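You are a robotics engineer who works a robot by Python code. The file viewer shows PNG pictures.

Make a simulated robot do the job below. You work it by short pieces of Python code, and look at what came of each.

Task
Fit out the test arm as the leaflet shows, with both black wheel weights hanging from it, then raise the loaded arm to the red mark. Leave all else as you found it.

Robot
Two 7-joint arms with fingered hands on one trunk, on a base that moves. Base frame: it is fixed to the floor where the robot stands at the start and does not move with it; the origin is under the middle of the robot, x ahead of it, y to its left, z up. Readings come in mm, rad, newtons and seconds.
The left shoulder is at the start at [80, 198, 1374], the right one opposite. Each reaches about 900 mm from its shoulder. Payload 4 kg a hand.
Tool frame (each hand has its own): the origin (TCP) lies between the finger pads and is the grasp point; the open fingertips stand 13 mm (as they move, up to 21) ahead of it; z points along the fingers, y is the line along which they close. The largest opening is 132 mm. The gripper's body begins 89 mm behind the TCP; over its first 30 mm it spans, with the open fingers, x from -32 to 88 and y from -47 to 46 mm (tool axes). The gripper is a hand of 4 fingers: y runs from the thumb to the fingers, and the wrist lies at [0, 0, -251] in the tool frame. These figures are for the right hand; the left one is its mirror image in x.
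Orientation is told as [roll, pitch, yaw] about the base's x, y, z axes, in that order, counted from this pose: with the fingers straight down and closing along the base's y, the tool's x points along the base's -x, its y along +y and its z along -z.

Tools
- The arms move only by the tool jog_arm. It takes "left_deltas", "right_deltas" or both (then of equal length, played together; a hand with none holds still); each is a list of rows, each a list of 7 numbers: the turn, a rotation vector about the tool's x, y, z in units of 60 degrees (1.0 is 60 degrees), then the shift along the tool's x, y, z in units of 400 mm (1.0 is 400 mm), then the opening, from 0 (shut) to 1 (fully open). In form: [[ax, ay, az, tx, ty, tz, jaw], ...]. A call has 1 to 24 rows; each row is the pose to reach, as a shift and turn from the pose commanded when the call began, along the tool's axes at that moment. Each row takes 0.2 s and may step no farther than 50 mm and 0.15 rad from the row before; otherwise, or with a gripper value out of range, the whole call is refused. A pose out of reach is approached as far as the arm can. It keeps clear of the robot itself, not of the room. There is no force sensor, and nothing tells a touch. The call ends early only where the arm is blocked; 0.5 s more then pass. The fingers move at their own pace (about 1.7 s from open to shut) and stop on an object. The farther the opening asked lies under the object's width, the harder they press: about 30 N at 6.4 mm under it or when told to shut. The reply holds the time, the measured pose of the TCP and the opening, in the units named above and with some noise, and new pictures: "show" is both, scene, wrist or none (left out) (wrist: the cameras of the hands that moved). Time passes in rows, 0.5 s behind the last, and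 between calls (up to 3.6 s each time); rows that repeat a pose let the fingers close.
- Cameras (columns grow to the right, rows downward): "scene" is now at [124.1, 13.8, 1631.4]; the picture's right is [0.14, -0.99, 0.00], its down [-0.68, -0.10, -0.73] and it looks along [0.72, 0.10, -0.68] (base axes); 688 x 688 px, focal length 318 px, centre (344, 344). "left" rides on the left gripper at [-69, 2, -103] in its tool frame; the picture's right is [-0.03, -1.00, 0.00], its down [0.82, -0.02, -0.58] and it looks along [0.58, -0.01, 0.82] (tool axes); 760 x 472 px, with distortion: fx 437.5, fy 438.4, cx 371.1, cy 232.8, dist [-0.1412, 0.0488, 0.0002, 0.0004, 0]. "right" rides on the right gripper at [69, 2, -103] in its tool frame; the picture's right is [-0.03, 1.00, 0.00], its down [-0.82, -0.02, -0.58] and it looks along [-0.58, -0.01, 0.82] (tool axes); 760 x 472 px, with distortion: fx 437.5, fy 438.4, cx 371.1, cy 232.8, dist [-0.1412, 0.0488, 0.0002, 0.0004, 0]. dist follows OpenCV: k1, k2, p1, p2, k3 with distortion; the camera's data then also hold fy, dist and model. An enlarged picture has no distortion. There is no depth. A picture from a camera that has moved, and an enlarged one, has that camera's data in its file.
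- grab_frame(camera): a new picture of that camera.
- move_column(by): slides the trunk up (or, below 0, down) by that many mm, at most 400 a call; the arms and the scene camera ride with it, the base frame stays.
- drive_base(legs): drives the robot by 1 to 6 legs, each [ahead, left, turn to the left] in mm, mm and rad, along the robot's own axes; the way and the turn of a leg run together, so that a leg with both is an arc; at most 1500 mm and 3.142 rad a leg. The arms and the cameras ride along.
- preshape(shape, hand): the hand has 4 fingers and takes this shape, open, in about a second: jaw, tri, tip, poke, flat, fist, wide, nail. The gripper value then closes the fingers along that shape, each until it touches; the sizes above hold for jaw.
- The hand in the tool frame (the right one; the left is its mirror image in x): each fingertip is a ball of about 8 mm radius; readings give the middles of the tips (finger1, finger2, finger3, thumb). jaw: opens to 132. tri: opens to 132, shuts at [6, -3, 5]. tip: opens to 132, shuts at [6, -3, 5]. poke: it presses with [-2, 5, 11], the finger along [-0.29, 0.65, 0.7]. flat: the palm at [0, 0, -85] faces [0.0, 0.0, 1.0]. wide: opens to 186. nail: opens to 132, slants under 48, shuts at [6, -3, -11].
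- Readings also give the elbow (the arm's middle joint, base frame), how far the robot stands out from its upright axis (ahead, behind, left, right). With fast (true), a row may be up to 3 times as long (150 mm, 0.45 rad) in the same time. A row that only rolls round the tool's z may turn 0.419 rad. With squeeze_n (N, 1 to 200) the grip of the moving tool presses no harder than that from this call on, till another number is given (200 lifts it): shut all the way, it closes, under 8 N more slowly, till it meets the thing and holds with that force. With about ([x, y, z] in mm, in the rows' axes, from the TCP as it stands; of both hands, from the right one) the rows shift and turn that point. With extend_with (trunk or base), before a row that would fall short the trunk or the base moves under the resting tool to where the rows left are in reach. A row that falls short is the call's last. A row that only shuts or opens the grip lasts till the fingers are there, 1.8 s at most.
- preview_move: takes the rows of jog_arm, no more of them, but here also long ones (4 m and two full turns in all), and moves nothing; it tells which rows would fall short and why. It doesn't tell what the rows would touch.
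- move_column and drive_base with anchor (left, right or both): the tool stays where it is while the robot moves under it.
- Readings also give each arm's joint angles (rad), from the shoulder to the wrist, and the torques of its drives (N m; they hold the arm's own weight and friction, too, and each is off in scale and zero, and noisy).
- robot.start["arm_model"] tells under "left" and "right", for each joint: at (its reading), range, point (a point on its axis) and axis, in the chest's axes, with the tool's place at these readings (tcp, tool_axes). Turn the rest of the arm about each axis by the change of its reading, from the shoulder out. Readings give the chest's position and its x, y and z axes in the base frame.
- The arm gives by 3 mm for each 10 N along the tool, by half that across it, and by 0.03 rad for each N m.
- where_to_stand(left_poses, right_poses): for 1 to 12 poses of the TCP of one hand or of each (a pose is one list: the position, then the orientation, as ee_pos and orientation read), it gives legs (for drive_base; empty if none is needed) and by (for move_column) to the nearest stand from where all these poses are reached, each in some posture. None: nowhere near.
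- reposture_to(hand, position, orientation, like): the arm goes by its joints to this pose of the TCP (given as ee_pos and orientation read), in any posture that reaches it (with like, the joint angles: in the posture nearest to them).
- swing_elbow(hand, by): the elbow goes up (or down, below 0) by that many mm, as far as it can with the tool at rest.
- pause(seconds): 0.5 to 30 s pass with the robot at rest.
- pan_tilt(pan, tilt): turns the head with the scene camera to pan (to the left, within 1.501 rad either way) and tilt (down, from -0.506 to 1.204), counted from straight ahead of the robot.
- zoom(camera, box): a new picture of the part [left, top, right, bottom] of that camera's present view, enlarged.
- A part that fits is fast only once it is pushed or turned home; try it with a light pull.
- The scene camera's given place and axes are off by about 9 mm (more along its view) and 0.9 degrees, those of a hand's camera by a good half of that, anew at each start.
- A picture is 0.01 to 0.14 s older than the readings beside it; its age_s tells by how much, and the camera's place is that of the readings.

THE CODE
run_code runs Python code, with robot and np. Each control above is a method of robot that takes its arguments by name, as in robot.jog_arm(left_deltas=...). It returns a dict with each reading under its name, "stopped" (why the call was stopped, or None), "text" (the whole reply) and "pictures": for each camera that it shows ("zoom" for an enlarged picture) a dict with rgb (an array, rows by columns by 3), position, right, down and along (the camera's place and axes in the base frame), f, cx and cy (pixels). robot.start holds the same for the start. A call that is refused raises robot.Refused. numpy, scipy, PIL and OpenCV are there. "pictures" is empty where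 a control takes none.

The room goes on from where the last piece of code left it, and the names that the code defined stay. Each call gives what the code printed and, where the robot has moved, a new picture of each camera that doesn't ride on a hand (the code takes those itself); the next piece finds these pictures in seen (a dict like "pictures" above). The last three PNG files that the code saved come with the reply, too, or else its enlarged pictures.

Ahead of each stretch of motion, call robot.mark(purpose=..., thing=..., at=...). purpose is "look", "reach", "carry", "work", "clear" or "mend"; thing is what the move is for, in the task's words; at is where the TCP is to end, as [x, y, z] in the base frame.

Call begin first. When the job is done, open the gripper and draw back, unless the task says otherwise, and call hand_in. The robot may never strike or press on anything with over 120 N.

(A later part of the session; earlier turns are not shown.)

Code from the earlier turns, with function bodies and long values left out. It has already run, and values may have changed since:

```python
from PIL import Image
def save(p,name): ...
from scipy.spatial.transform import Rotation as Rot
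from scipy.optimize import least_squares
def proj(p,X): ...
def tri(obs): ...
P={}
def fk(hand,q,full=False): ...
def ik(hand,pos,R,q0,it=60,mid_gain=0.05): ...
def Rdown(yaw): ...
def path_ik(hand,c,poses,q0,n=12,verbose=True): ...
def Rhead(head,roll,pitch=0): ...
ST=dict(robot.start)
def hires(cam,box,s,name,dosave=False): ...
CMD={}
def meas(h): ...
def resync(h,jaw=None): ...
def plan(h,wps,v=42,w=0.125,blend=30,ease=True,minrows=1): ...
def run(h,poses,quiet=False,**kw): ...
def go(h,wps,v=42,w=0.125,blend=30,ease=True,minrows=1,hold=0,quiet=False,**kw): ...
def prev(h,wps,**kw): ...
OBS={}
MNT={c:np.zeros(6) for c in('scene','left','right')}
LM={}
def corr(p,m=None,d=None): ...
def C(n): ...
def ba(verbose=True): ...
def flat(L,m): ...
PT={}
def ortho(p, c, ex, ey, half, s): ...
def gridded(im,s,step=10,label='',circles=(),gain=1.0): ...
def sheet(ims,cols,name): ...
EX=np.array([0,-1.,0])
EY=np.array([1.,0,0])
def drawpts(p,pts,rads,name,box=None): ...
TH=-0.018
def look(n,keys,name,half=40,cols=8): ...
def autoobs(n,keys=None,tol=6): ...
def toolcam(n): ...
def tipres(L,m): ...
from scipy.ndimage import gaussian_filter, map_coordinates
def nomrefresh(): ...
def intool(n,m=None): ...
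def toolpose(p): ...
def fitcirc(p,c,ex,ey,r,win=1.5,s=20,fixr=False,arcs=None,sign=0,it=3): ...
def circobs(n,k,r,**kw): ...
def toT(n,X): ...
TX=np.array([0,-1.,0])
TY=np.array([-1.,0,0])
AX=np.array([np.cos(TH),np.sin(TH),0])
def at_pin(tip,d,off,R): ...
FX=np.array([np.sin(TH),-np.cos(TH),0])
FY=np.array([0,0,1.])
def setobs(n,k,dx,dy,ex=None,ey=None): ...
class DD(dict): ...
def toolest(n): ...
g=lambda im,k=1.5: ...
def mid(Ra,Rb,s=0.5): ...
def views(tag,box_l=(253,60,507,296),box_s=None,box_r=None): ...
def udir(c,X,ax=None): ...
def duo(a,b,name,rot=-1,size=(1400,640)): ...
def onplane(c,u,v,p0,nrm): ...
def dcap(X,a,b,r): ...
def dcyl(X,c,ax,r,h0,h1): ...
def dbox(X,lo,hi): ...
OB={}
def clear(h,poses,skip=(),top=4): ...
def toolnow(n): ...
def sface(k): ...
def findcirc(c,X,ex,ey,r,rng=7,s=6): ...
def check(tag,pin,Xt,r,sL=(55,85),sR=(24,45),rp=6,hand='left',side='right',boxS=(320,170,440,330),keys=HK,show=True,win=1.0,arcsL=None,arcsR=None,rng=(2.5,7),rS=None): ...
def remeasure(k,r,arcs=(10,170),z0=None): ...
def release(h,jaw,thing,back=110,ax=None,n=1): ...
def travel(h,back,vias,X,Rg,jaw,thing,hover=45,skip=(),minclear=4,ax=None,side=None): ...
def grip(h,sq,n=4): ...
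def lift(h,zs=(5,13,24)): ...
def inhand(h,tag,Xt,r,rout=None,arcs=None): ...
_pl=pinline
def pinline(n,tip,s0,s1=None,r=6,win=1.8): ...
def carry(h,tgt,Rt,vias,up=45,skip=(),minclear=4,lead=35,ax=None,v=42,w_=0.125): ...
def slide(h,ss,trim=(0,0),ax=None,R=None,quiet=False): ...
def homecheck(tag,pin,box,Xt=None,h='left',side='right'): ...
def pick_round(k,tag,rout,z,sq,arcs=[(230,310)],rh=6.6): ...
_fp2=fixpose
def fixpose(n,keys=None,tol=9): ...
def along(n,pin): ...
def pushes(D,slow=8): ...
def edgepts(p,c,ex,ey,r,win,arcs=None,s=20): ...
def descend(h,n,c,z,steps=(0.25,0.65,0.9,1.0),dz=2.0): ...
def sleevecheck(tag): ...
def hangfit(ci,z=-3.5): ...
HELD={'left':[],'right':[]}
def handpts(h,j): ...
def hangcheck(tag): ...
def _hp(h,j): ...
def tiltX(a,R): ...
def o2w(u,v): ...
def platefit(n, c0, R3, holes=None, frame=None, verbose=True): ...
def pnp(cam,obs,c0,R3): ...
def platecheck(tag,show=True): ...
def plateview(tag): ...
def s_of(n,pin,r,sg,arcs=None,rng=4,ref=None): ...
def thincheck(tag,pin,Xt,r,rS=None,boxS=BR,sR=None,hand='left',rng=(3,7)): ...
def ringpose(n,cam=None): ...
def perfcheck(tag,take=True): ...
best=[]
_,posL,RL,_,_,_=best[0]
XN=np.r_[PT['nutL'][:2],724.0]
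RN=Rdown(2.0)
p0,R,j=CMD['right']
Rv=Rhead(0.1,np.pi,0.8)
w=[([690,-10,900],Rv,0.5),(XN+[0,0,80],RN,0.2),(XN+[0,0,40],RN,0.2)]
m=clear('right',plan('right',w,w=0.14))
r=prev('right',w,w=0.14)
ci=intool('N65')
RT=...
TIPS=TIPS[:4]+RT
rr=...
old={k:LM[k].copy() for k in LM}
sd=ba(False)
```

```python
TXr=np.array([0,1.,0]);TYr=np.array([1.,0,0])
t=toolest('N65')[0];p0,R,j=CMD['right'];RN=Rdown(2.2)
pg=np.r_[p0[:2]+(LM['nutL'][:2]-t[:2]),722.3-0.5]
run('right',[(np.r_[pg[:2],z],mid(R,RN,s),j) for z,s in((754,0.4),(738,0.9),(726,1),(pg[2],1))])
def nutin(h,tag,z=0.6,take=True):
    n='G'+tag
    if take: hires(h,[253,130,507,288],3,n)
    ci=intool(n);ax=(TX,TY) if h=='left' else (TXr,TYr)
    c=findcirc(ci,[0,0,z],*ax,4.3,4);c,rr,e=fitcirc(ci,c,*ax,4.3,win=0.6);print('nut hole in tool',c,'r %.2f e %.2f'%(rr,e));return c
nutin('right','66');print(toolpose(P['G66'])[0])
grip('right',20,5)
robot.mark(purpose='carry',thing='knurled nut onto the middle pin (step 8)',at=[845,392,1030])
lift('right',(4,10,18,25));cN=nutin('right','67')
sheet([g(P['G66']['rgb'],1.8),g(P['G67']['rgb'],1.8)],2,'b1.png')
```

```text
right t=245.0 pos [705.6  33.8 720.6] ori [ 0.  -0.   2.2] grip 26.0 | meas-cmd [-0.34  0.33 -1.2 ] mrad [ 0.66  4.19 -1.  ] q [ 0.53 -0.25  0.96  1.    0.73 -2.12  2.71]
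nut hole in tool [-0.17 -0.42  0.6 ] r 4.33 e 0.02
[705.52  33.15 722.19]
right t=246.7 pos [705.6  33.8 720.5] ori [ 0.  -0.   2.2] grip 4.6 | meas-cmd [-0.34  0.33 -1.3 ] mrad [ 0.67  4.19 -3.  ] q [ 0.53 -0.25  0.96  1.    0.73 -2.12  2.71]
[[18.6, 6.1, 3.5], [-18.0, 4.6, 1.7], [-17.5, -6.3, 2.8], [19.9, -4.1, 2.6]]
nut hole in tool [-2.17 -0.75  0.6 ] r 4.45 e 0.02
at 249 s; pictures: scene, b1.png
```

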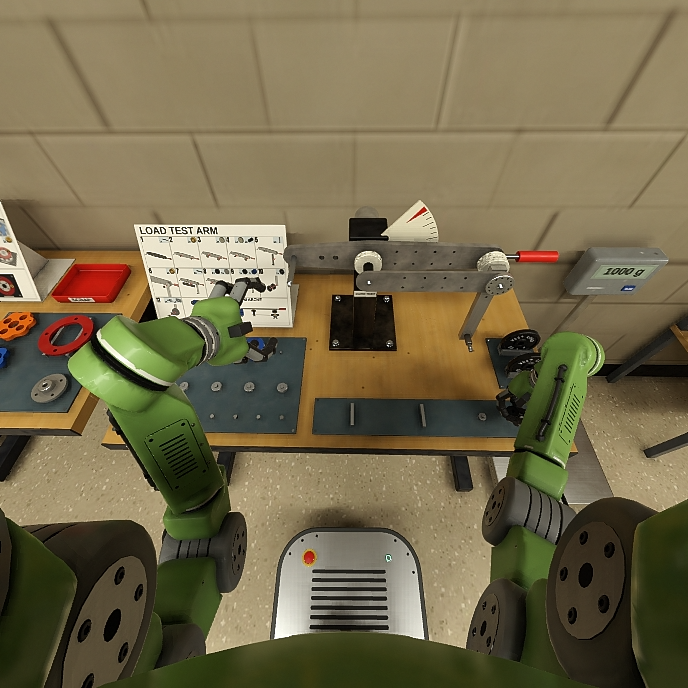

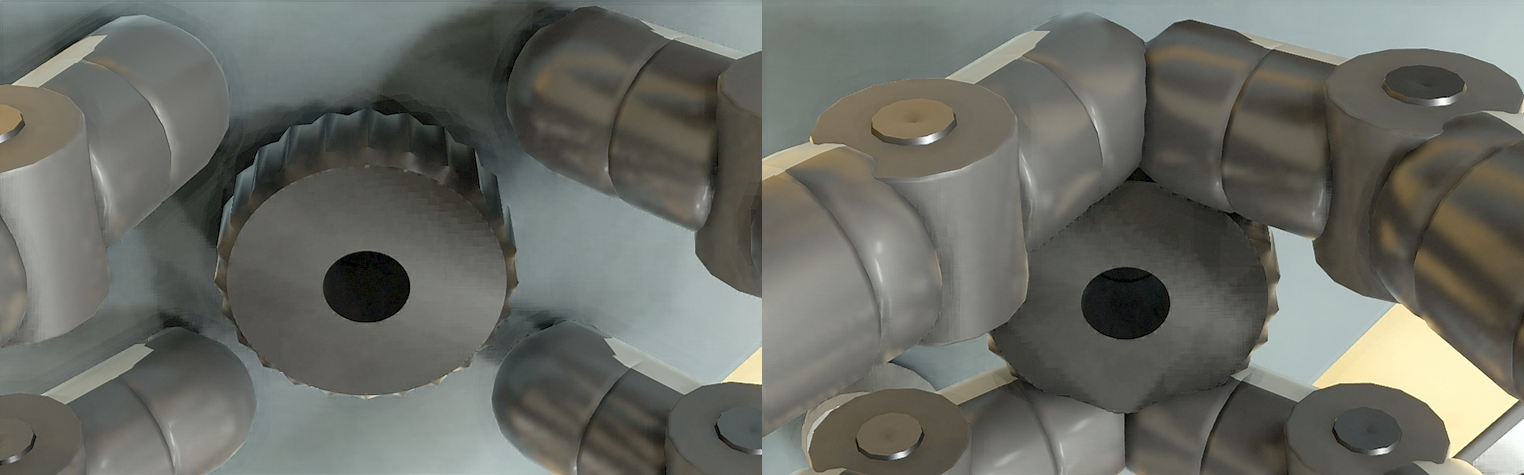

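```python
del OB['nutL']
p0,R,j=CMD['right'];RM=Rhead(TH,np.pi/2)
tgt=at_pin(LM['tM'],-10,[0,-0.7,12.5],RM)+[0,0,0.5]
w=[(p0+[0,0,45],None),([725,170,880],Rhead(0.0,2.9,0.75)),(tgt-35*AX,RM),(tgt,RM)]
q=path_ik('right',np.array(ST['chest position']),[(a,R if b is None else b) for a,b in w],ST['right_joint angles'])
m=clear('right',plan('right',w,w=0.14));r=prev('right',w,w=0.14);assert m>5 and 'every row is in reach' in r['text']
go('right',w,w=0.14,hold=1)
def nutviews(tag,h,pin,side,name=None):
    nH,nV,nZ='H'+tag,'V'+tag,'Z'+tag
    hires(h,[190,0,570,354],2,nH);ims=[g(P[nH]['rgb'],1.5)[100:620]]
    X=LM[pin]-8*AX
    for cam,n,wd,ht,s in((side,nV,126,78,6),('scene',nZ,57,57,12)):
        if cam is None: continue
        pr=robot.grab_frame(camera=cam)['pictures'][cam];pr['cam']=cam;uv=proj(corr(pr),X)
        hires(cam,[uv[0]-wd/2,uv[1]-ht/2,uv[0]+wd/2,uv[1]+ht/2],s,n);c=C(n);u=udir(c,X)
        ims.append(gridded(ortho(c,X,AX,u,(36,32.5),8),8,step=5,gain=1.7,label=n+' u=%s'%np.round(u,2)))
    S=ims;I=Image.fromarray(np.concatenate([np.pad(i,((0,520-i.shape[0]),(0,0),(0,0))) for i in S],1));I.thumbnail((1700,520));I.save(name or 'c%s.png'%tag)
    return nH,nV,nZ
nutviews('68','right','tM','left');print((toolnow('H68')[0]-LM['tM'])@np.stack([AX,-FX,FY],1))
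```

```text
right [705.94  33.47 791.8 ] [ 0.52 -0.4   1.43  0.72  0.76 -2.18  2.75] maxerr 0.0 minmargin 0.23
   right [725, 170, 880] [ 0.34 -0.75  0.68  2.13  0.7  -1.52  1.46] maxerr 0.0 minmargin 0.23
   right [ 795.66  393.29 1031.42] [-0.71 -0.47  0.49  2.05 -0.81 -1.    1.15] maxerr 0.0 minmargin 0.31
   right [ 830.66  392.66 1031.42] [-0.63 -0.38  0.48  1.97 -0.75 -0.93  1.07] maxerr 0.0 minmargin 0.52
clearance: ['cover 11 (tip, row 22)', 'pinM 14 (tip, row 22)', 'slv 26 (tip, row 22)', 'nutR 40 (tip, row 0)']
23 rows; every row is in reach
right fingertips at the last pose, as now bent (base frame): [[832.0, 411.0, 1037.0], [831.0, 375.0, 1035.0], [832.0, 375.0, 1025.0], [832.0, 413.0, 1027.0]]
STOPPED: stopped in row 9 (right hand): the arm was blocked (arm near the robot's body); the commanded pose is now the measured one
clock: 251.1
left_ee_pos: [740.9, 593.8, 1065.6]
left_orientation: [-0.872, 0.254, 1.516]
left_grip_width: 78.4
left_shape: jaw
left_fingertips: [[-18.1, 46.7, 5.9], [18.0, 47.4, 4.9], [17.9, -46.4, 4.7], [-19.0, -47.1, 5.0]]
left_joint angles: [0.058, -0.407, 0.969, 2.224, 2.471, 2.436, -0.724]
left_joint torques: [0.04, 6.01, 8.16, 1.83, -0.01, -0.48, 0.03]
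left_elbow: [408.2, 636.8, 950.6]
right_ee_pos: [716.1, 109.8, 841.7]
right_orientation: [-0.009, 0.482, 2.844]
right_grip_width: 4.5
right_shape: jaw
right_fingertips: [[18.6, 6.1, 3.5], [-18.3, 4.4, 1.9], [-17.5, -6.3, 2.8], [19.9, -4.1, 2.6]]
right_joint angles: [0.37, -0.712, 1.04, 1.737, 0.668, -1.929, 2.133]
right_joint torques: [-1.96, 5.13, 12.58, 8.01, 0.26, 0.19, 0.16]
right_elbow: [338.0, 244.7, 953.9]
right joints allow a turn about the tool's z of: [0.175, -5.236]
trunk travel left (down, up): [-636.0, 204.0]
robot x, y, heading: [273.8, 437.3, 0.001]
stands out: [513.0, 275.0, 276.0, 377.0]
chest position: [277.6, 434.7, 1226.0]
chest axes: [[1.0, 0.0013, -0.0017], [-0.0013, 1.0, 0.0005], [0.0017, -0.0005, 1.0]]
head pan, tilt: [0.002, 0.949]
stopped in row 9 (right hand): the arm was blocked (arm near the robot's body); the commanded pose is now the measured one
right t=251.1 pos [716.1 109.8 841.7] ori [-0.01  0.48  2.84] grip 4.5 | meas-cmd [0. 0. 0.] mrad [0. 0. 0.] q [ 0.37 -0.71  1.04  1.74  0.67 -1.93  2.13]
[-131.69 -284.42 -187.81]
at 251 s; pictures: scene, c68.png
```

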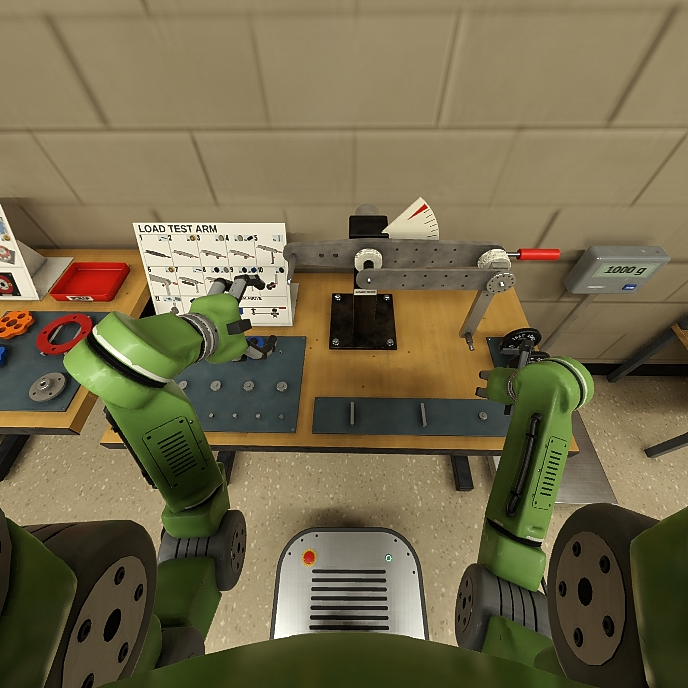

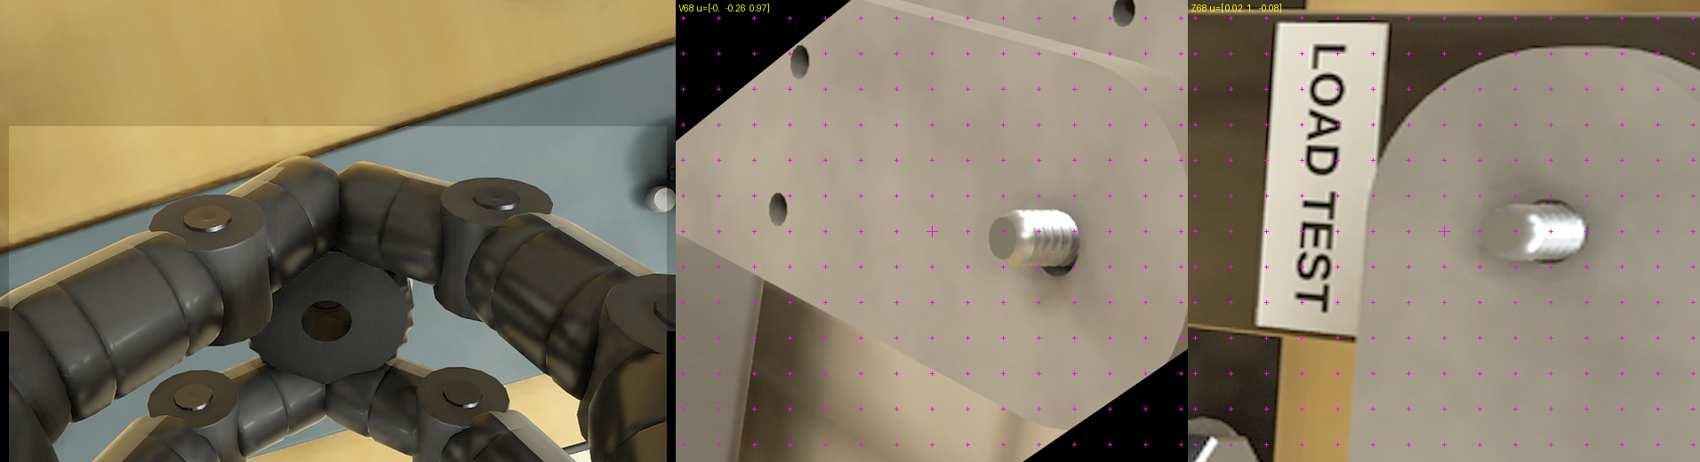

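```python
import inspect
r=robot.grab_frame(camera='scene');from PIL import Image
im=r['pictures']['scene']['rgb'];Image.fromarray(im).resize((1376,1376),Image.LANCZOS).save('sc.png')
print(r['text'][:1500])
```

```text
taken
at 251 s; pictures: sc.png
```

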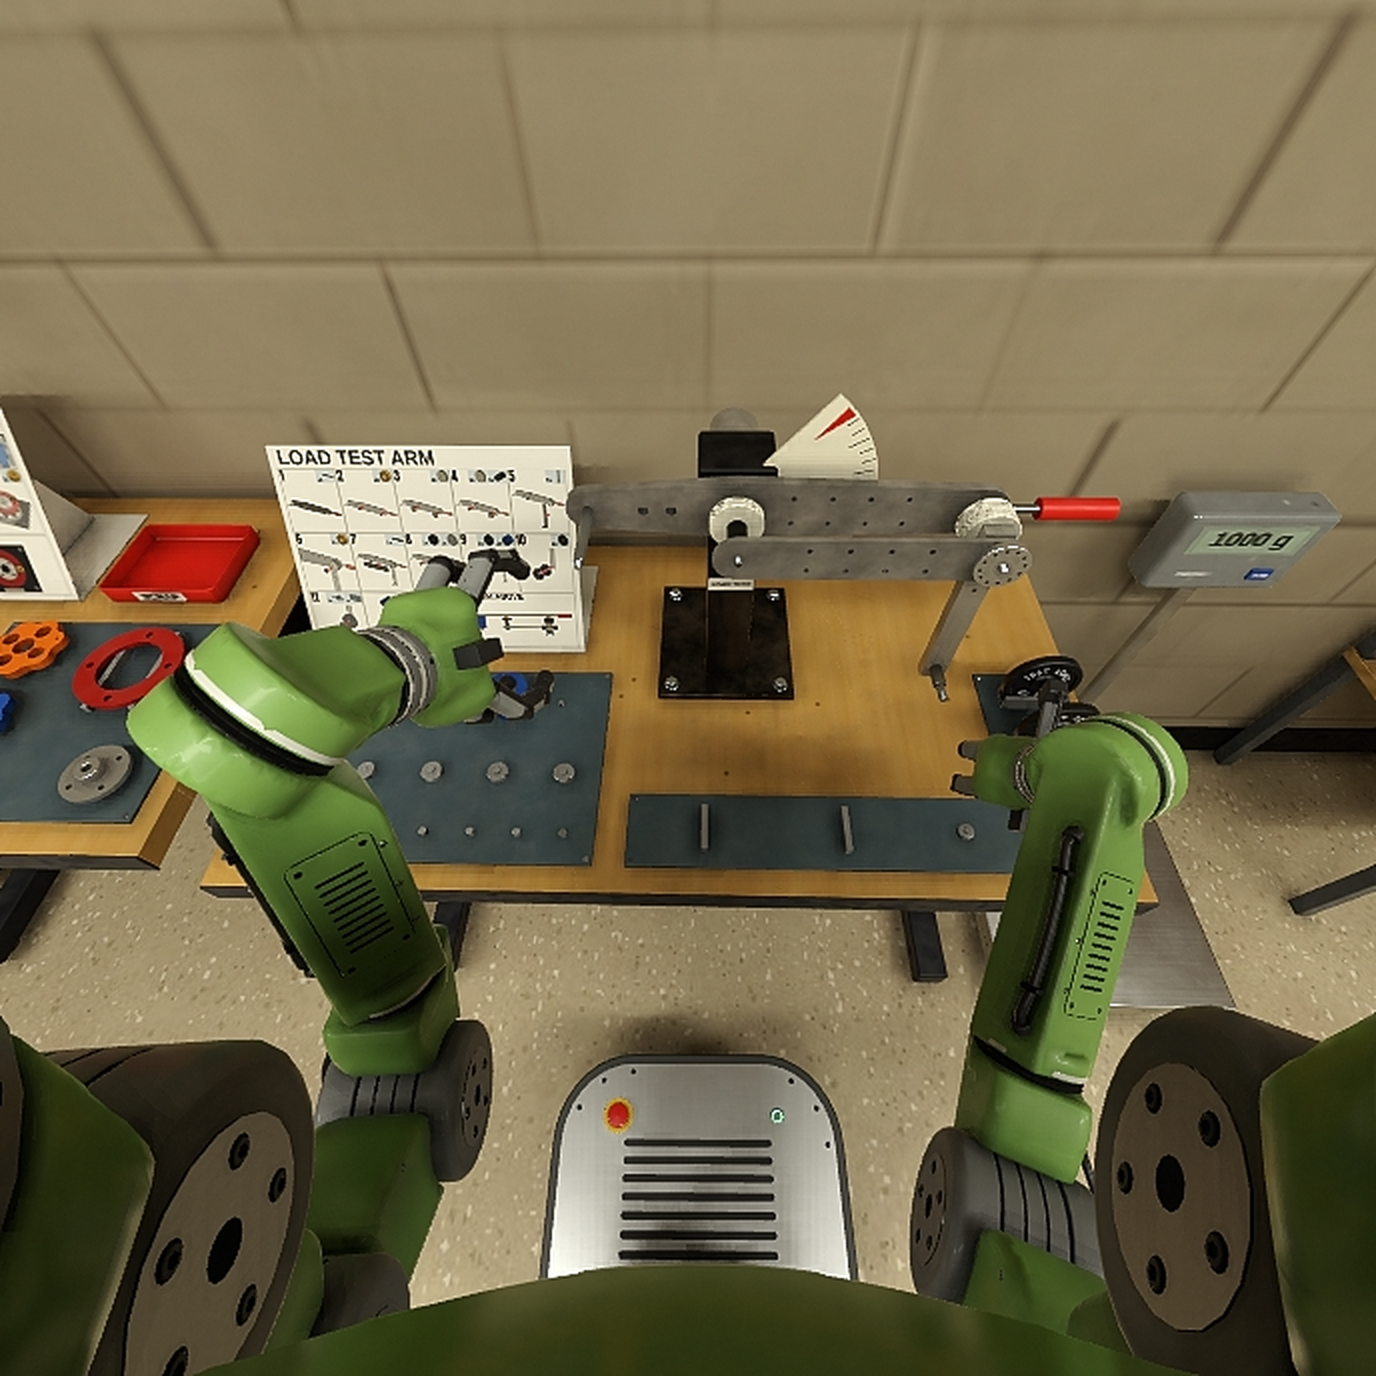

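```python
ch=np.array(ST['chest position']);q0=np.array(ST['right_joint angles'])
t,R,pts,axs=fk('right',q0,True);print(pts+ch,axs)
def manifold(h,pos,R,q0,ch,step=0.08,n=40):
    out=[]
    q,e,m=ik(h,pos-ch,R,q0,it=80,mid_gain=0)
    if e>1: print('err',e)
    for sg in(-1,1):
        qq=q.copy();vprev=None
        for i in range(n):
            t,Rr,pts,axs=fk(h,qq,True);J=np.r_[(np.cross(axs,t-pts)/300).T,axs.T];v=np.linalg.svd(J)[2][-1]
            if vprev is None: v=v*np.sign(v[1])*sg
            elif v@vprev<0: v=-v
            vprev=v
            qq,e,m=ik(h,pos-ch,R,qq+step*v,it=15,mid_gain=0)
            if e>0.5 or m<0.01: break
            out.append((sg*(i+1),qq.copy(),fk(h,qq,True)[2][3]+ch))
    out.append((0,q,fk(h,q,True)[2][3]+ch));out.sort(key=lambda x:x[0]);return out
for o in manifold('right',*meas('right'),q0,ch)[::4]: print(o)
print('target M')
RM=Rhead(TH,np.pi/2);tgt=at_pin(LM['tM'],-10,[0,-0.7,12.5],RM)
for o in manifold('right',tgt,RM,[-0.63,-0.38,0.48,1.97,-0.75,-0.93,1.07],ch)[::4]: print(o)
```

```text
[[ 355.    236.5  1326.2 ]
 [ 355.17  236.5  1226.2 ]
 [ 253.11  276.28 1098.9 ]
 [ 335.49  244.45  951.67]
 [ 431.6   207.21  966.4 ]
 [ 601.66  141.13 1065.07]
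 [ 633.09  132.25 1003.15]] [[ 0.    0.   -1.  ]
 [-0.36 -0.93 -0.  ]
 [-0.36 -0.93 -0.  ]
 [-0.36 -0.93 -0.  ]
 [ 0.82 -0.32  0.48]
 [ 0.4  -0.88 -0.23]
 [ 0.45 -0.13 -0.88]]
(-11, array([ 0.36, -1.1 ,  1.6 ,  1.33,  0.52, -1.62,  1.98]), array([ 319.98,  250.16, 1020.19]))
(-7, array([ 0.36, -0.96,  1.4 ,  1.48,  0.57, -1.73,  2.04]), array([324.82, 248.35, 993.18]))
(-3, array([ 0.36, -0.81,  1.2 ,  1.62,  0.62, -1.85,  2.09]), array([331.38, 245.87, 968.39]))
(1, array([ 0.36, -0.67,  0.99,  1.76,  0.68, -1.96,  2.15]), array([339.1 , 242.95, 946.2 ]))
(5, array([ 0.36, -0.53,  0.77,  1.91,  0.73, -2.06,  2.21]), array([347.35, 239.83, 926.93]))
(9, array([ 0.36, -0.39,  0.55,  2.05,  0.78, -2.15,  2.26]), array([355.39, 236.78, 910.93]))
(13, array([ 0.36, -0.25,  0.32,  2.18,  0.83, -2.22,  2.31]), array([362.43, 234.11, 898.56]))
(17, array([ 0.36, -0.11,  0.08,  2.32,  0.87, -2.28,  2.35]), array([367.53, 232.17, 890.34]))
(21, array([ 0.36,  0.03, -0.18,  2.45,  0.88, -2.3 ,  2.36]), array([369.72, 231.34, 886.97]))
target M
(-21, array([-0.62, -1.08,  1.61,  1.19, -1.17, -0.76,  1.51]), array([ 329.92,  218.21, 1019.87]))
(-17, array([-0.62, -0.95,  1.42,  1.34, -1.06, -0.79,  1.39]), array([331.52, 219.33, 994.62]))
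(-13, array([-0.62, -0.82,  1.21,  1.49, -0.96, -0.82,  1.28]), array([334.66, 221.56, 970.52]))
(-9, array([-0.62, -0.69,  1.01,  1.64, -0.87, -0.86,  1.19]), array([339.03, 224.67, 948.15]))
(-5, array([-0.62, -0.55,  0.79,  1.79, -0.8 , -0.9 ,  1.12]), array([344.17, 228.35, 928.2 ]))
(-1, array([-0.62, -0.41,  0.56,  1.94, -0.74, -0.93,  1.06]), array([349.48, 232.14, 911.39]))
(3, array([-0.62, -0.27,  0.32,  2.09, -0.69, -0.96,  1.01]), array([354.23, 235.53, 898.41]))
(7, array([-0.62, -0.14,  0.07,  2.23, -0.66, -0.99,  0.99]), array([357.65, 237.98, 889.95]))
(11, array([-0.62, -0.  , -0.19,  2.36, -0.65, -0.99,  0.98]), array([359.07, 238.99, 886.63]))
at 251 s; pictures: none, as the robot has not moved
```

```python
def simarm(h,poses,q0=None,ch=None,every=2,verbose=True):
    ch=np.array(ST['chest position']) if ch is None else np.array(ch,float);q=np.array(ST[h+'_joint angles']) if q0 is None else np.array(q0,float)
    worst=0
    for i,p in enumerate(poses):
        q,e,m=ik(h,p[0]-ch,p[1],q,it=14,mid_gain=0.05);pts=fk(h,q,True)[2];worst=max(worst,e)
        if verbose and (i%every==0 or i==len(poses)-1): print(i,np.round(p[0]),q,'e %.1f m %.2f'%(e,m),'rear',np.round(pts[2]),'elb',np.round(pts[3]+ch))
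    return q,worst
p0,Rn,_=CMD['right']
HELD['right']=[([0,0,5],15)]
def viaw(W,s,Ra,Rb):
    R=mid(Ra,Rb,s);return (np.array(W,float)+251*R[:,2],R)
w=[viaw((630,235,1060),0.28,Rn,RM),viaw((585,345,1040),0.75,Rn,RM),(tgt-30*AX,RM),(tgt,RM)]
poses=plan('right',w);simarm('right',poses);clear('right',poses);r=prev('right',w)
```

```text
0 [725. 115. 847.] [ 0.32 -0.69  1.02  1.75  0.61 -1.9   2.11] e 0.0 m 0.46 rear [ -24. -165. -129.] elb [337. 243. 949.]
2 [759. 135. 867.] [ 0.15 -0.63  0.93  1.8   0.39 -1.77  2.01] e 0.0 m 0.52 rear [ -20. -183. -136.] elb [341. 239. 941.]
4 [789. 157. 887.] [ 0.01 -0.57  0.86  1.83  0.17 -1.64  1.9 ] e 0.0 m 0.58 rear [ -13. -198. -141.] elb [346. 237. 934.]
6 [802. 188. 912.] [-0.14 -0.56  0.79  1.89 -0.03 -1.52  1.8 ] e 0.0 m 0.59 rear [ -11. -211. -142.] elb [339. 234. 929.]
8 [809. 221. 938.] [-0.27 -0.56  0.73  1.94 -0.23 -1.41  1.69] e 0.0 m 0.60 rear [  -8. -222. -143.] elb [332. 230. 924.]
10 [816. 254. 963.] [-0.38 -0.54  0.68  1.97 -0.4  -1.29  1.56] e 0.0 m 0.60 rear [  -3. -230. -144.] elb [330. 226. 921.]
12 [820. 291. 988.] [-0.46 -0.53  0.64  1.98 -0.54 -1.16  1.41] e 0.0 m 0.58 rear [   2. -236. -145.] elb [329. 223. 918.]
14 [ 812.  341. 1010.] [-0.59 -0.52  0.6   2.   -0.69 -1.08  1.29] e 0.0 m 0.57 rear [   8. -244. -146.] elb [327. 218. 916.]
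16 [ 811.  392. 1031.] [-0.67 -0.49  0.59  1.97 -0.78 -0.97  1.11] e 0.0 m 0.59 rear [  16. -247. -149.] elb [336. 221. 914.]
17 [ 831.  393. 1031.] [-0.62 -0.43  0.59  1.92 -0.75 -0.93  1.06] e 0.0 m 0.65 rear [  20. -239. -152.] elb [349. 232. 914.]
clearance: ['pinM 3 (held, row 17)', 'cover 4 (held, row 17)', 'slv 18 (held, row 17)', 'hanger 45 (held, row 3)']
18 rows; every row is in reach
right fingertips at the last pose, as now bent (base frame): [[833.0, 411.0, 1037.0], [832.0, 375.0, 1035.0], [833.0, 375.0, 1025.0], [833.0, 413.0, 1027.0]]
at 251 s; pictures: scene
```

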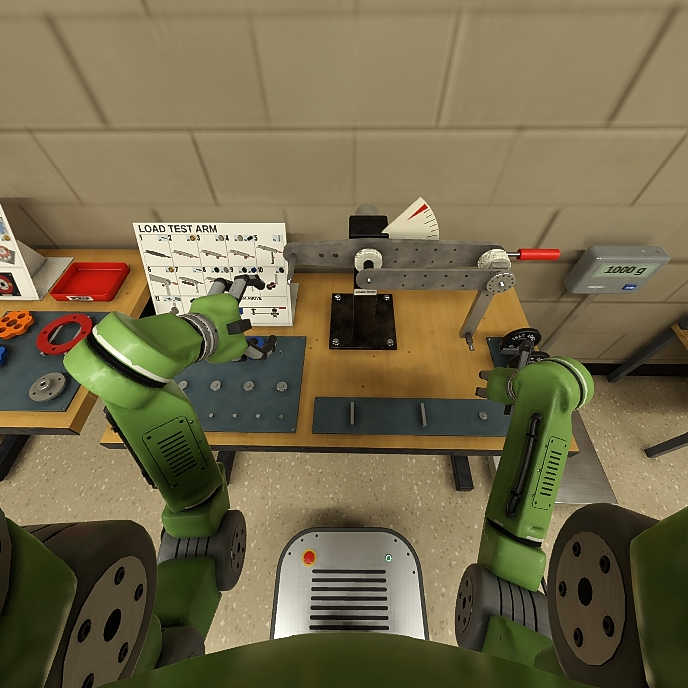

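```python
w=[viaw((625,235,1060),0.28,Rn,RM),viaw((575,345,1040),0.75,Rn,RM),(tgt-26*AX,RM),(tgt,RM)]
robot.mark(purpose='carry',thing='knurled nut for the middle pin',at=[float(x) for x in at_pin(LM['tM'],7,[0,-0.7,12.5],RM)])
go('right',w,hold=1)
if not ST['stopped']:
    c=nutin('right','n1b')
    nutviews('n1','right','tM','left')
```

```text
right t=255.3 pos [ 829.2  394.  1031.2] ori [ 1.57  0.   -1.59] grip 4.6 | meas-cmd [-1.46  1.34  0.28] mrad [ 3.   -0.26 -1.2 ] q [-0.62 -0.52  0.72  1.85 -0.78 -0.91  1.1 ]
nut hole in tool [-1.96 -0.9   0.6 ] r 4.47 e 0.02
at 255 s; pictures: scene, cn1.png
```

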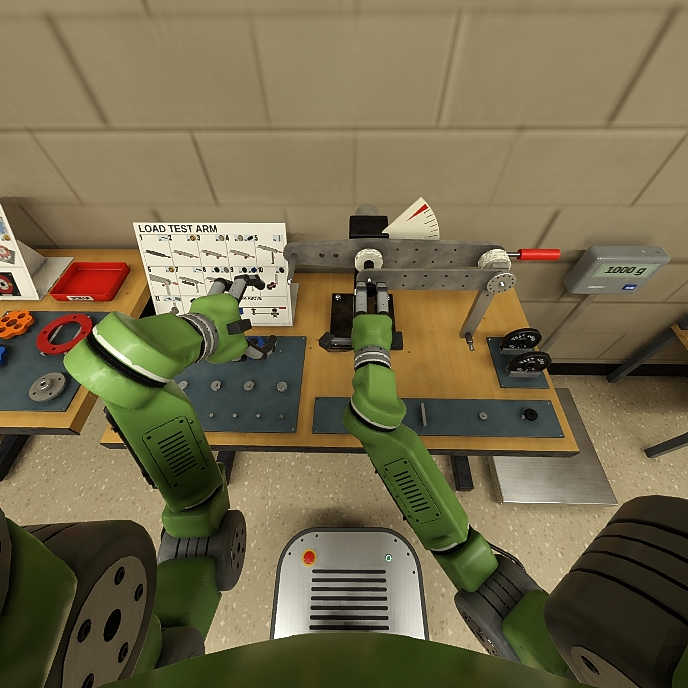

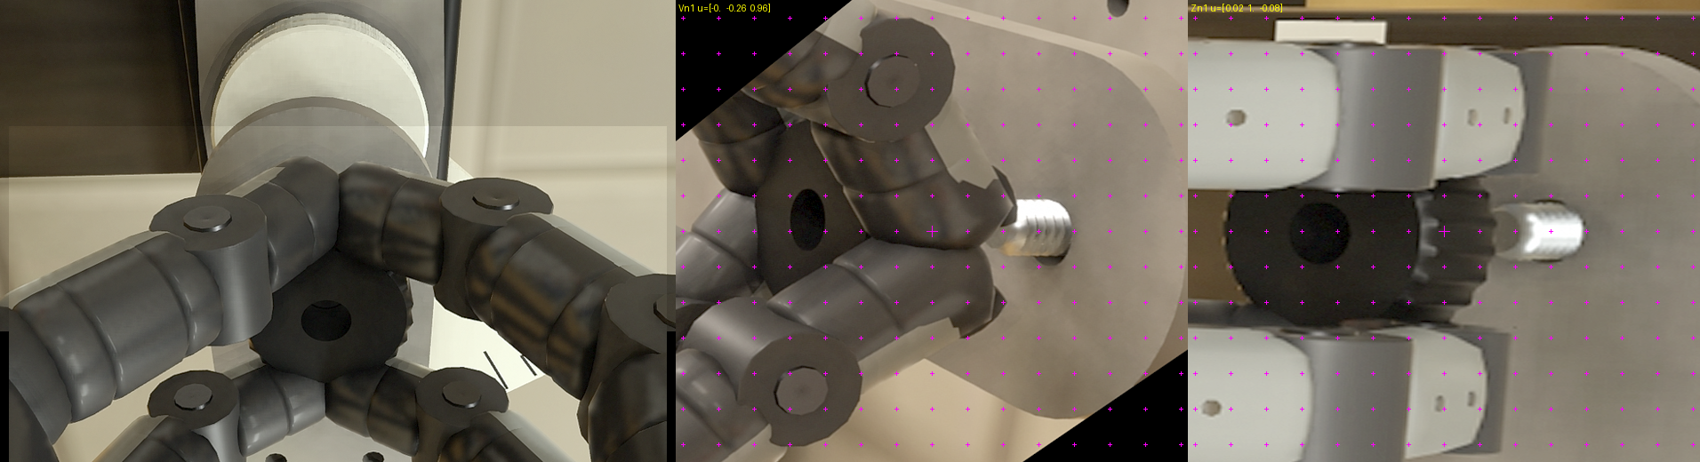

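```python
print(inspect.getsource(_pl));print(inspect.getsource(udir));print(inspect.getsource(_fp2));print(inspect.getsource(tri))
def edgepts(c,X,ex,ey,r,win=0.7,arcs=None,s=20):
    half=r+win+1.5;im=gaussian_filter(ortho(c,X,ex,ey,half,s).astype(float),(1.5,1.5,0))
    ang=np.arange(0,360,5.)
    if arcs: ang=np.array([a for a in ang if any((a-a0)%360<=(a1-a0)%360 for a0,a1 in arcs)])
    ang=np.radians(ang);rr=np.arange(r-win,r+win,0.04)
    Xp=half*s-0.5+np.outer(np.cos(ang),rr)*s;Yp=half*s-0.5-np.outer(np.sin(ang),rr)*s
    pr=np.stack([map_coordinates(np.sqrt(im[...,i]),[Yp,Xp],order=1) for i in range(3)],-1)
    gg=np.linalg.norm(np.gradient(pr,axis=1),axis=2);j=gg.argmax(1);ok=(j>1)&(j<len(rr)-2)
    return np.array(X)+(rr[j]*np.cos(ang))[ok,None]*np.array(ex)+(rr[j]*np.sin(ang))[ok,None]*np.array(ey)
def tiltfit(obs,X0,r,n0=None):
    # obs: [(cam, pts3d)], each view gets its own 2D shift; common normal and radius
    n0=AX if n0 is None else n0
    def f(x):
        n=n0+x[0]*(-FX)+x[1]*FY;n/=np.linalg.norm(n);res=[]
        for i,(c,pts,cc) in enumerate(obs):
            o=np.array(c['position']);d=pts-o;c0=cc+x[3+2*i]*FX+x[4+2*i]*FY
            t=((c0-o)@n)/(d@n);Q=o+d*t[:,None];res.append(np.linalg.norm(Q-c0,axis=1)-x[2])
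        return np.concatenate(res)
    so=least_squares(f,[0,0,r]+[0,0]*len(obs),loss='cauchy',f_scale=0.08)
    J=so.jac;cov=np.linalg.pinv(J.T@J)*np.median(np.abs(so.fun))**2*2.2*4
    print('tilt (left,up) mrad',1000*so.x[:2],'+-',1000*np.sqrt(np.diag(cov)[:2]),'r %.2f'%so.x[2]);return so.x[:2]
def nutmeas(tag,h,pin,zb=-2.5,off=(0,-0.7),r=4.3,views='HVZ',show=True):
    t,R=meas(h);X=t+R@np.array([off[0],off[1],zb]);obs=[];res=[];ims=[]
    for v in views:
        n=v+tag;c=C(n);cc=findcirc(c,X,FX,FY,r,5);cc,rr,e=fitcirc(c,cc,FX,FY,r,win=0.7);u=udir(c,LM[pin])
        print(n,'r %.2f e %.2f'%(rr,e),'hole-LM along u %.2f'%((cc-LM[pin])@u),'u',u)
        obs.append((c,edgepts(c,cc,FX,FY,rr),cc));res.append((c,*proj(c,cc)));ims.append(gridded(ortho(c,cc,FX,FY,18,11),11,step=5,circles=[rr,13.0],gain=2.0))
    H,e=tri(res);print('tri rel',(H-LM[pin])@np.stack([AX,-FX,FY],1),e,'in tool',R.T@(H-t))
    tiltfit(obs,X,r)
    if show: sheet(ims,len(ims),'m%s.png'%tag)
nutmeas('n1','right','tM')
for n in('Vn1','Zn1'):
    c=C(n);u=udir(c,LM['tM']);im=ortho(c,LM['tM']+4*AX,AX,u,(12,10),25);Image.fromarray(gridded(im,25,step=2,gain=1.2)).save('p%s.png'%n)
```

```text
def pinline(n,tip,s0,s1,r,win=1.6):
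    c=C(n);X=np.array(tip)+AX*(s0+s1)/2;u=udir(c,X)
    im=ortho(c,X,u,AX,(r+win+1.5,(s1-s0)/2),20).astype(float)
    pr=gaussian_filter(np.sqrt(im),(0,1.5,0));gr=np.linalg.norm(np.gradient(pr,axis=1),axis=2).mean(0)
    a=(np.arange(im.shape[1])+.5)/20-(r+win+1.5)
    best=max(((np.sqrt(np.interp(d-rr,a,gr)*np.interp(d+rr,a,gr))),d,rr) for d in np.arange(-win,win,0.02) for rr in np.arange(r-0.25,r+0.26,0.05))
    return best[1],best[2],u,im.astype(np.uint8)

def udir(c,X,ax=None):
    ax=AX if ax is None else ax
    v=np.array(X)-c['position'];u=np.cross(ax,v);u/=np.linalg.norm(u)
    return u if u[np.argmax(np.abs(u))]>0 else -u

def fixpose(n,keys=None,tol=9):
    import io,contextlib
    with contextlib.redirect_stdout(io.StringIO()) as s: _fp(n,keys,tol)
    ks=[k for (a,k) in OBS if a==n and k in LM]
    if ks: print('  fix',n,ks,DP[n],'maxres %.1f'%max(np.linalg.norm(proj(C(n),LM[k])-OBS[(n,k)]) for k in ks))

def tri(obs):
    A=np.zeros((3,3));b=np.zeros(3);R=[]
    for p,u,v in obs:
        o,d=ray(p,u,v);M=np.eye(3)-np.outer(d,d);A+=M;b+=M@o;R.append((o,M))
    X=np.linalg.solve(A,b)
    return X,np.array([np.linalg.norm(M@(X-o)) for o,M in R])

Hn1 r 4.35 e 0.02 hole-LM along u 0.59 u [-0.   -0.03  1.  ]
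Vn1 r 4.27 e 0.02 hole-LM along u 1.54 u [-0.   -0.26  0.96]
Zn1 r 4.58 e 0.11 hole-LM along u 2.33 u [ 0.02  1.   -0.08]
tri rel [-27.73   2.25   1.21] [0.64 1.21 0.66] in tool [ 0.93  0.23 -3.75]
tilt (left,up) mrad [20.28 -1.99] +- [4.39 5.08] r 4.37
at 255 s; pictures: mn1.png, pVn1.png, pZn1.png
```

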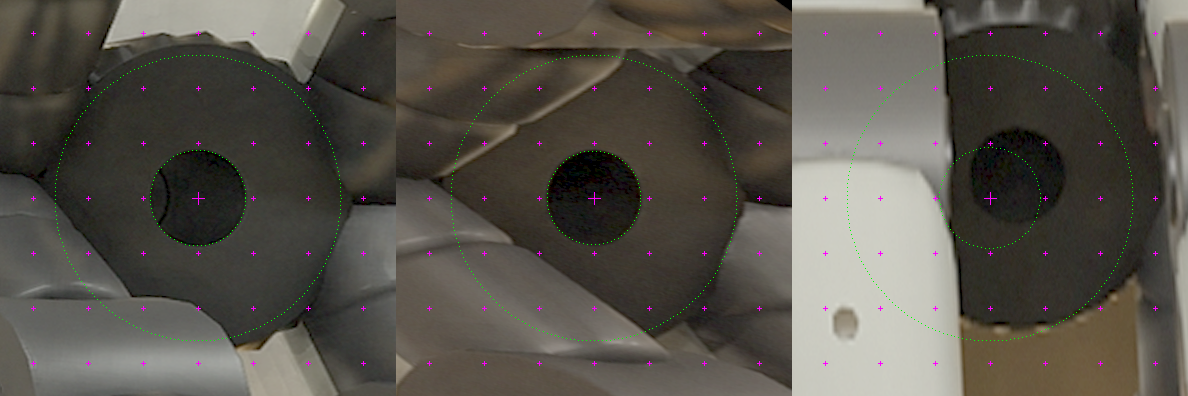

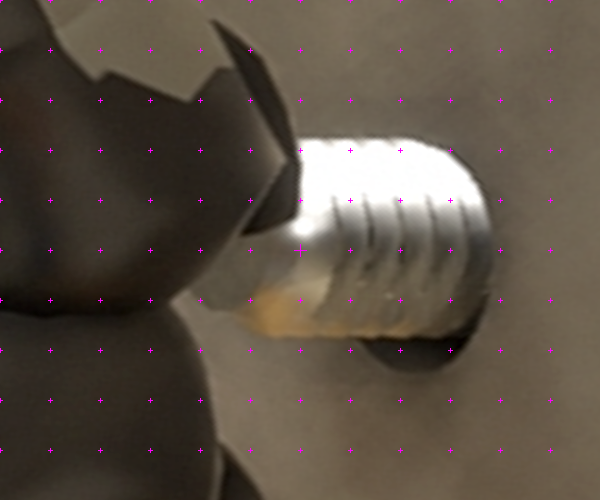

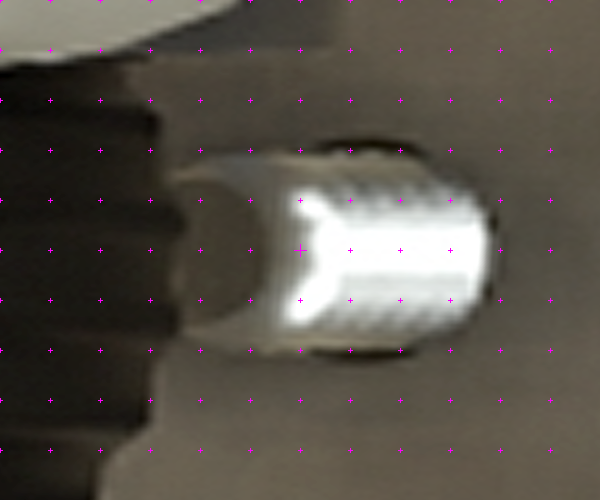

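```python
slide('right',[2,6,10,13,16,19,20.5,20.5],trim=(0,-0.9))
print(ST['right_joint torques'],ST['right_fingertips'])
nutviews('n2','right','tM','left')
t,R=meas('right');print((t-LM['tM'])@np.stack([AX,-FX,FY],1))
```

```text
right t=256.9 pos [ 843.1  392.6 1031.4] ori [ 1.57  0.   -1.59] grip 4.7 | meas-cmd [-8.05  0.31  1.38] mrad [ 3.94 -3.28 -0.21] q [-0.59 -0.47  0.72  1.8  -0.76 -0.88  1.07]
[1.1, 11.85, 14.28, 7.51, -0.87, 0.91, 0.14] [[18.6, 6.1, 3.5], [-18.3, 4.4, 1.9], [-17.5, -6.3, 2.8], [19.9, -4.1, 2.6]]
[-10.06   0.17   1.18]
at 257 s; pictures: scene, cn2.png
```

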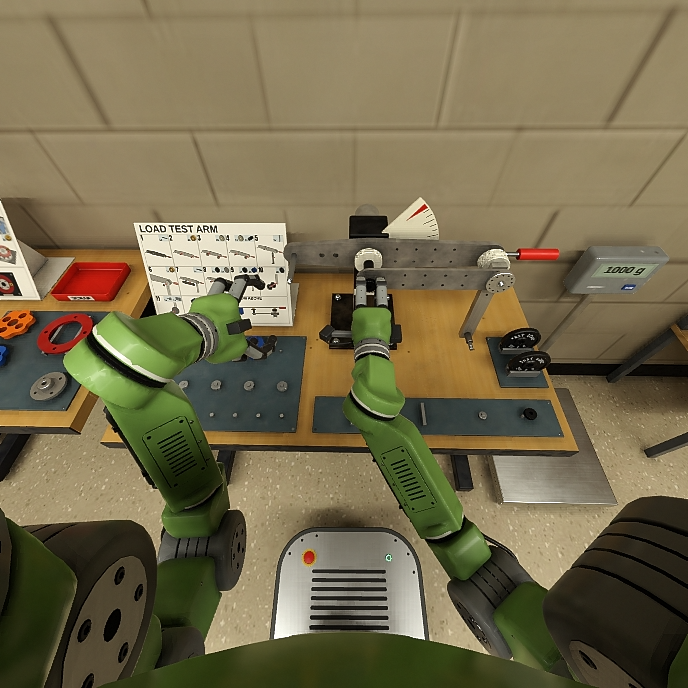

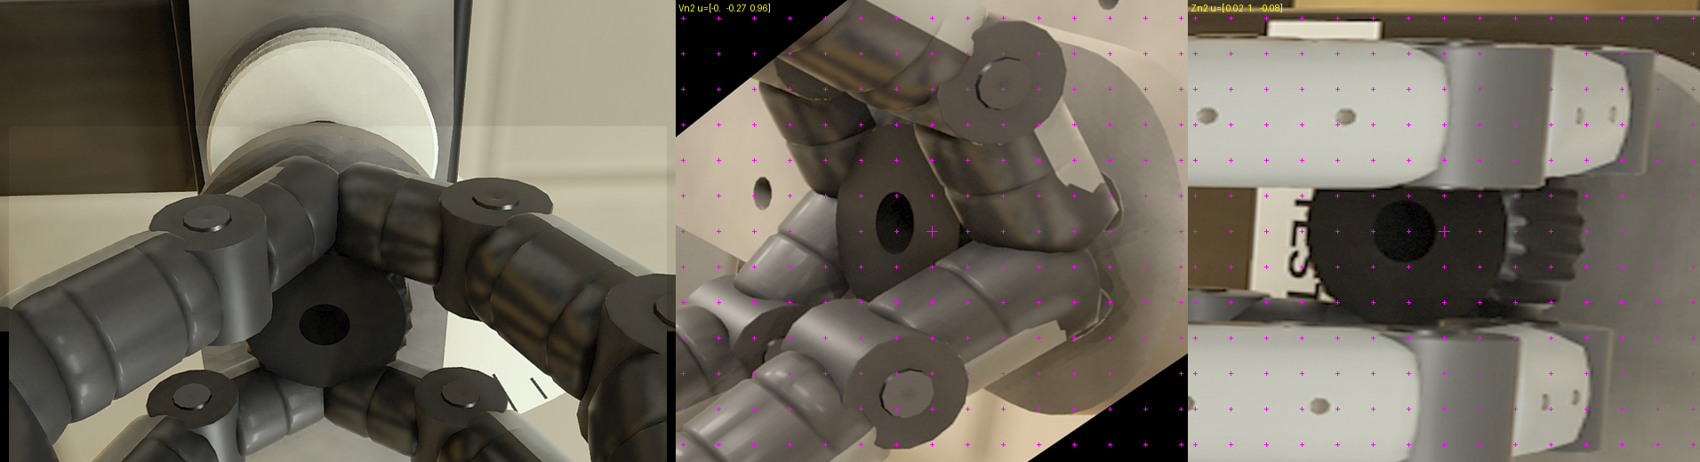

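```python
def rollrows(h,dth,n,dax=0,jaw=None,off=(0,0)):
    p,R,j=CMD[h];j=j if jaw is None else jaw;o=np.array([off[0],off[1],0.]);out=[]
    for s in np.linspace(0,1,n+1)[1:]:
        Rk=R@Rot.from_rotvec([0,0,dth*s]).as_matrix();out.append((p+R@o-Rk@o+dax*s*R[:,2],Rk,j))
    return out
def axrel(h,tip):
    t,R=meas(h);return (t-tip)@np.stack([AX,-FX,FY],1)
robot.mark(purpose='work',thing='knurled nut on the middle pin',at=[float(x) for x in meas('right')[0]])
p,R,j=CMD['right'];p1=p-3.5*AX+[0,0,0.5]
poses=[(p1,R,j)]+[(p1,R@Rot.from_rotvec([0,0,a]).as_matrix(),j) for a in(0.25,0.6,0.95,1.3,1.6,1.8)]
run('right',poses)
print(ST['right_joint torques'],ST['right_fingertips'],axrel('right',LM['tM']))
nutviews('n3','right','tM','left')
```

```text
right t=259.0 pos [ 843.4  392.7 1029.4] ori [-1.56  1.34  1.56] grip 4.3 | meas-cmd [-4.25  0.35 -1.12] mrad [-1.39  1.56  2.58] q [-0.59 -0.34  0.49  1.95 -0.7  -0.91  2.81]
[0.51, 11.45, 14.34, 9.47, -1.13, 0.94, 0.18] [[18.6, 6.1, 3.5], [-18.3, 4.4, 1.9], [-17.5, -6.3, 2.8], [19.9, -4.1, 2.6]] [-9.76  0.27 -0.82]
at 259 s; pictures: scene, cn3.png
```

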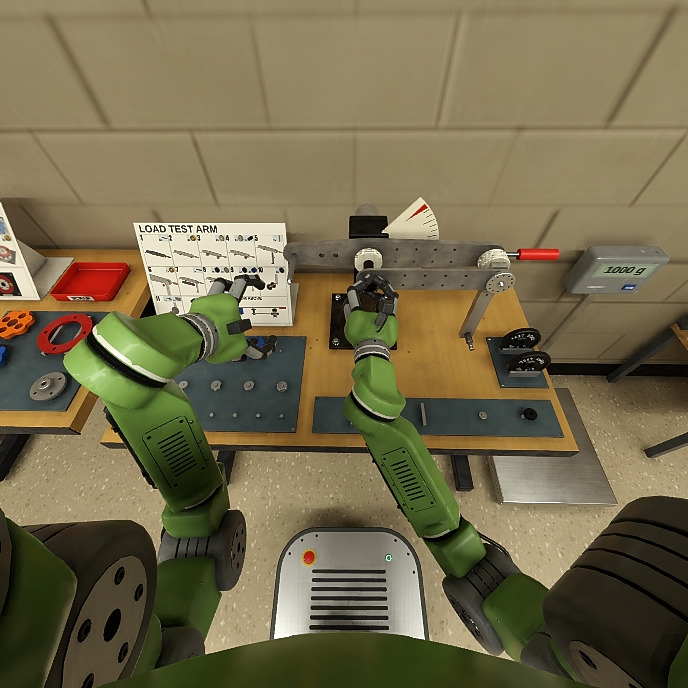

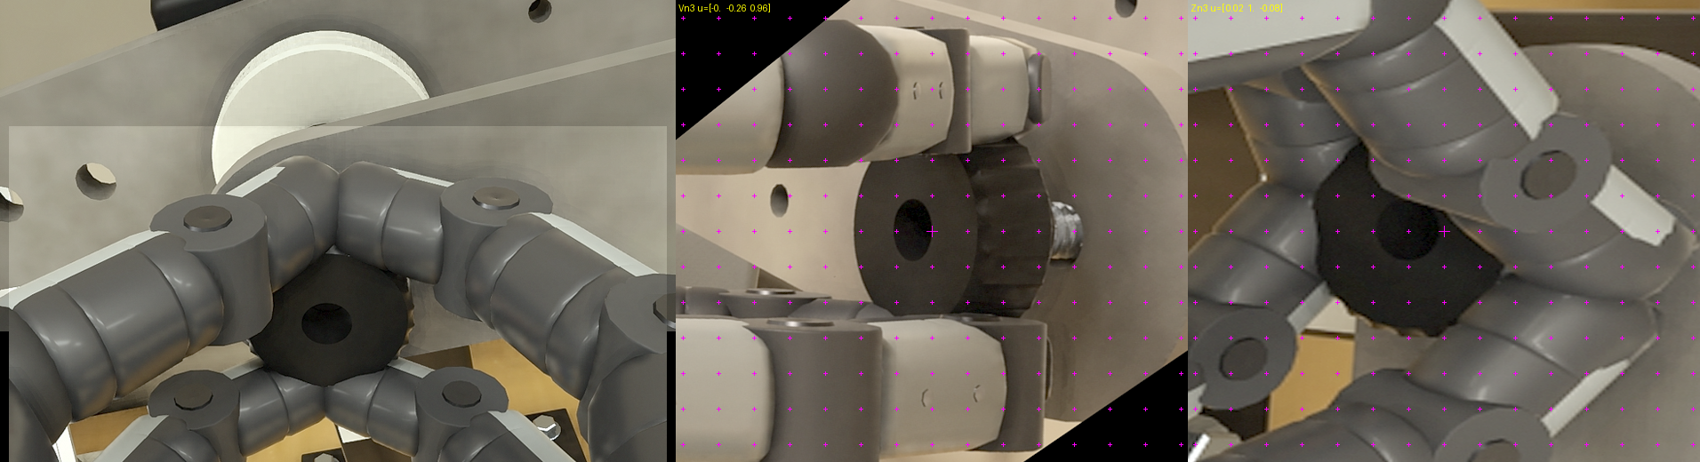

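```python
def samepose(n,ref):
    c=dict(C(n));r=C(ref)
    for k in('position','right','down','along'): c[k]=r[k]
    return c
def nutax(n,ref,pin,s0,r=4.3):
    # axial place of the nut's back-face hole, seen by a standing camera (pose of `ref`)
    c=samepose(n,ref);tip=LM[pin];cc=findcirc(c,tip+s0*AX,FX,FY,r,5);cc,rr,e=fitcirc(c,cc,FX,FY,r,win=0.7)
    o=c['position'];d=cc-o;A=np.stack([d,-AX,-udir(c,tip)],1);x=np.linalg.solve(A,tip-o)
    print(n,'back face at %.2f, off along u %.2f (r %.2f e %.2f)'%(x[1],x[2],rr,e));return x[1]
for n,s in(('Vn1',-26),('Vn2',-13),('Vn3',-12)): nutax(n,'Vn1','tM',s)
ims=[gridded(ortho(samepose(n,'Vn1'),LM['tM']-4*AX,AX,udir(C('Vn1'),LM['tM']),(30,36),9),9,step=5,gain=1.8,label=n) for n in('Vn1','Vn2','Vn3')]
sheet(ims,3,'ax.png')
```

```text
Vn1 back face at -25.48, off along u 1.56 (r 4.28 e 0.03)
Vn2 back face at -9.69, off along u -1.16 (r 4.21 e 0.02)
Vn3 back face at -10.29, off along u -0.65 (r 4.27 e 0.02)
at 259 s; pictures: ax.png
```

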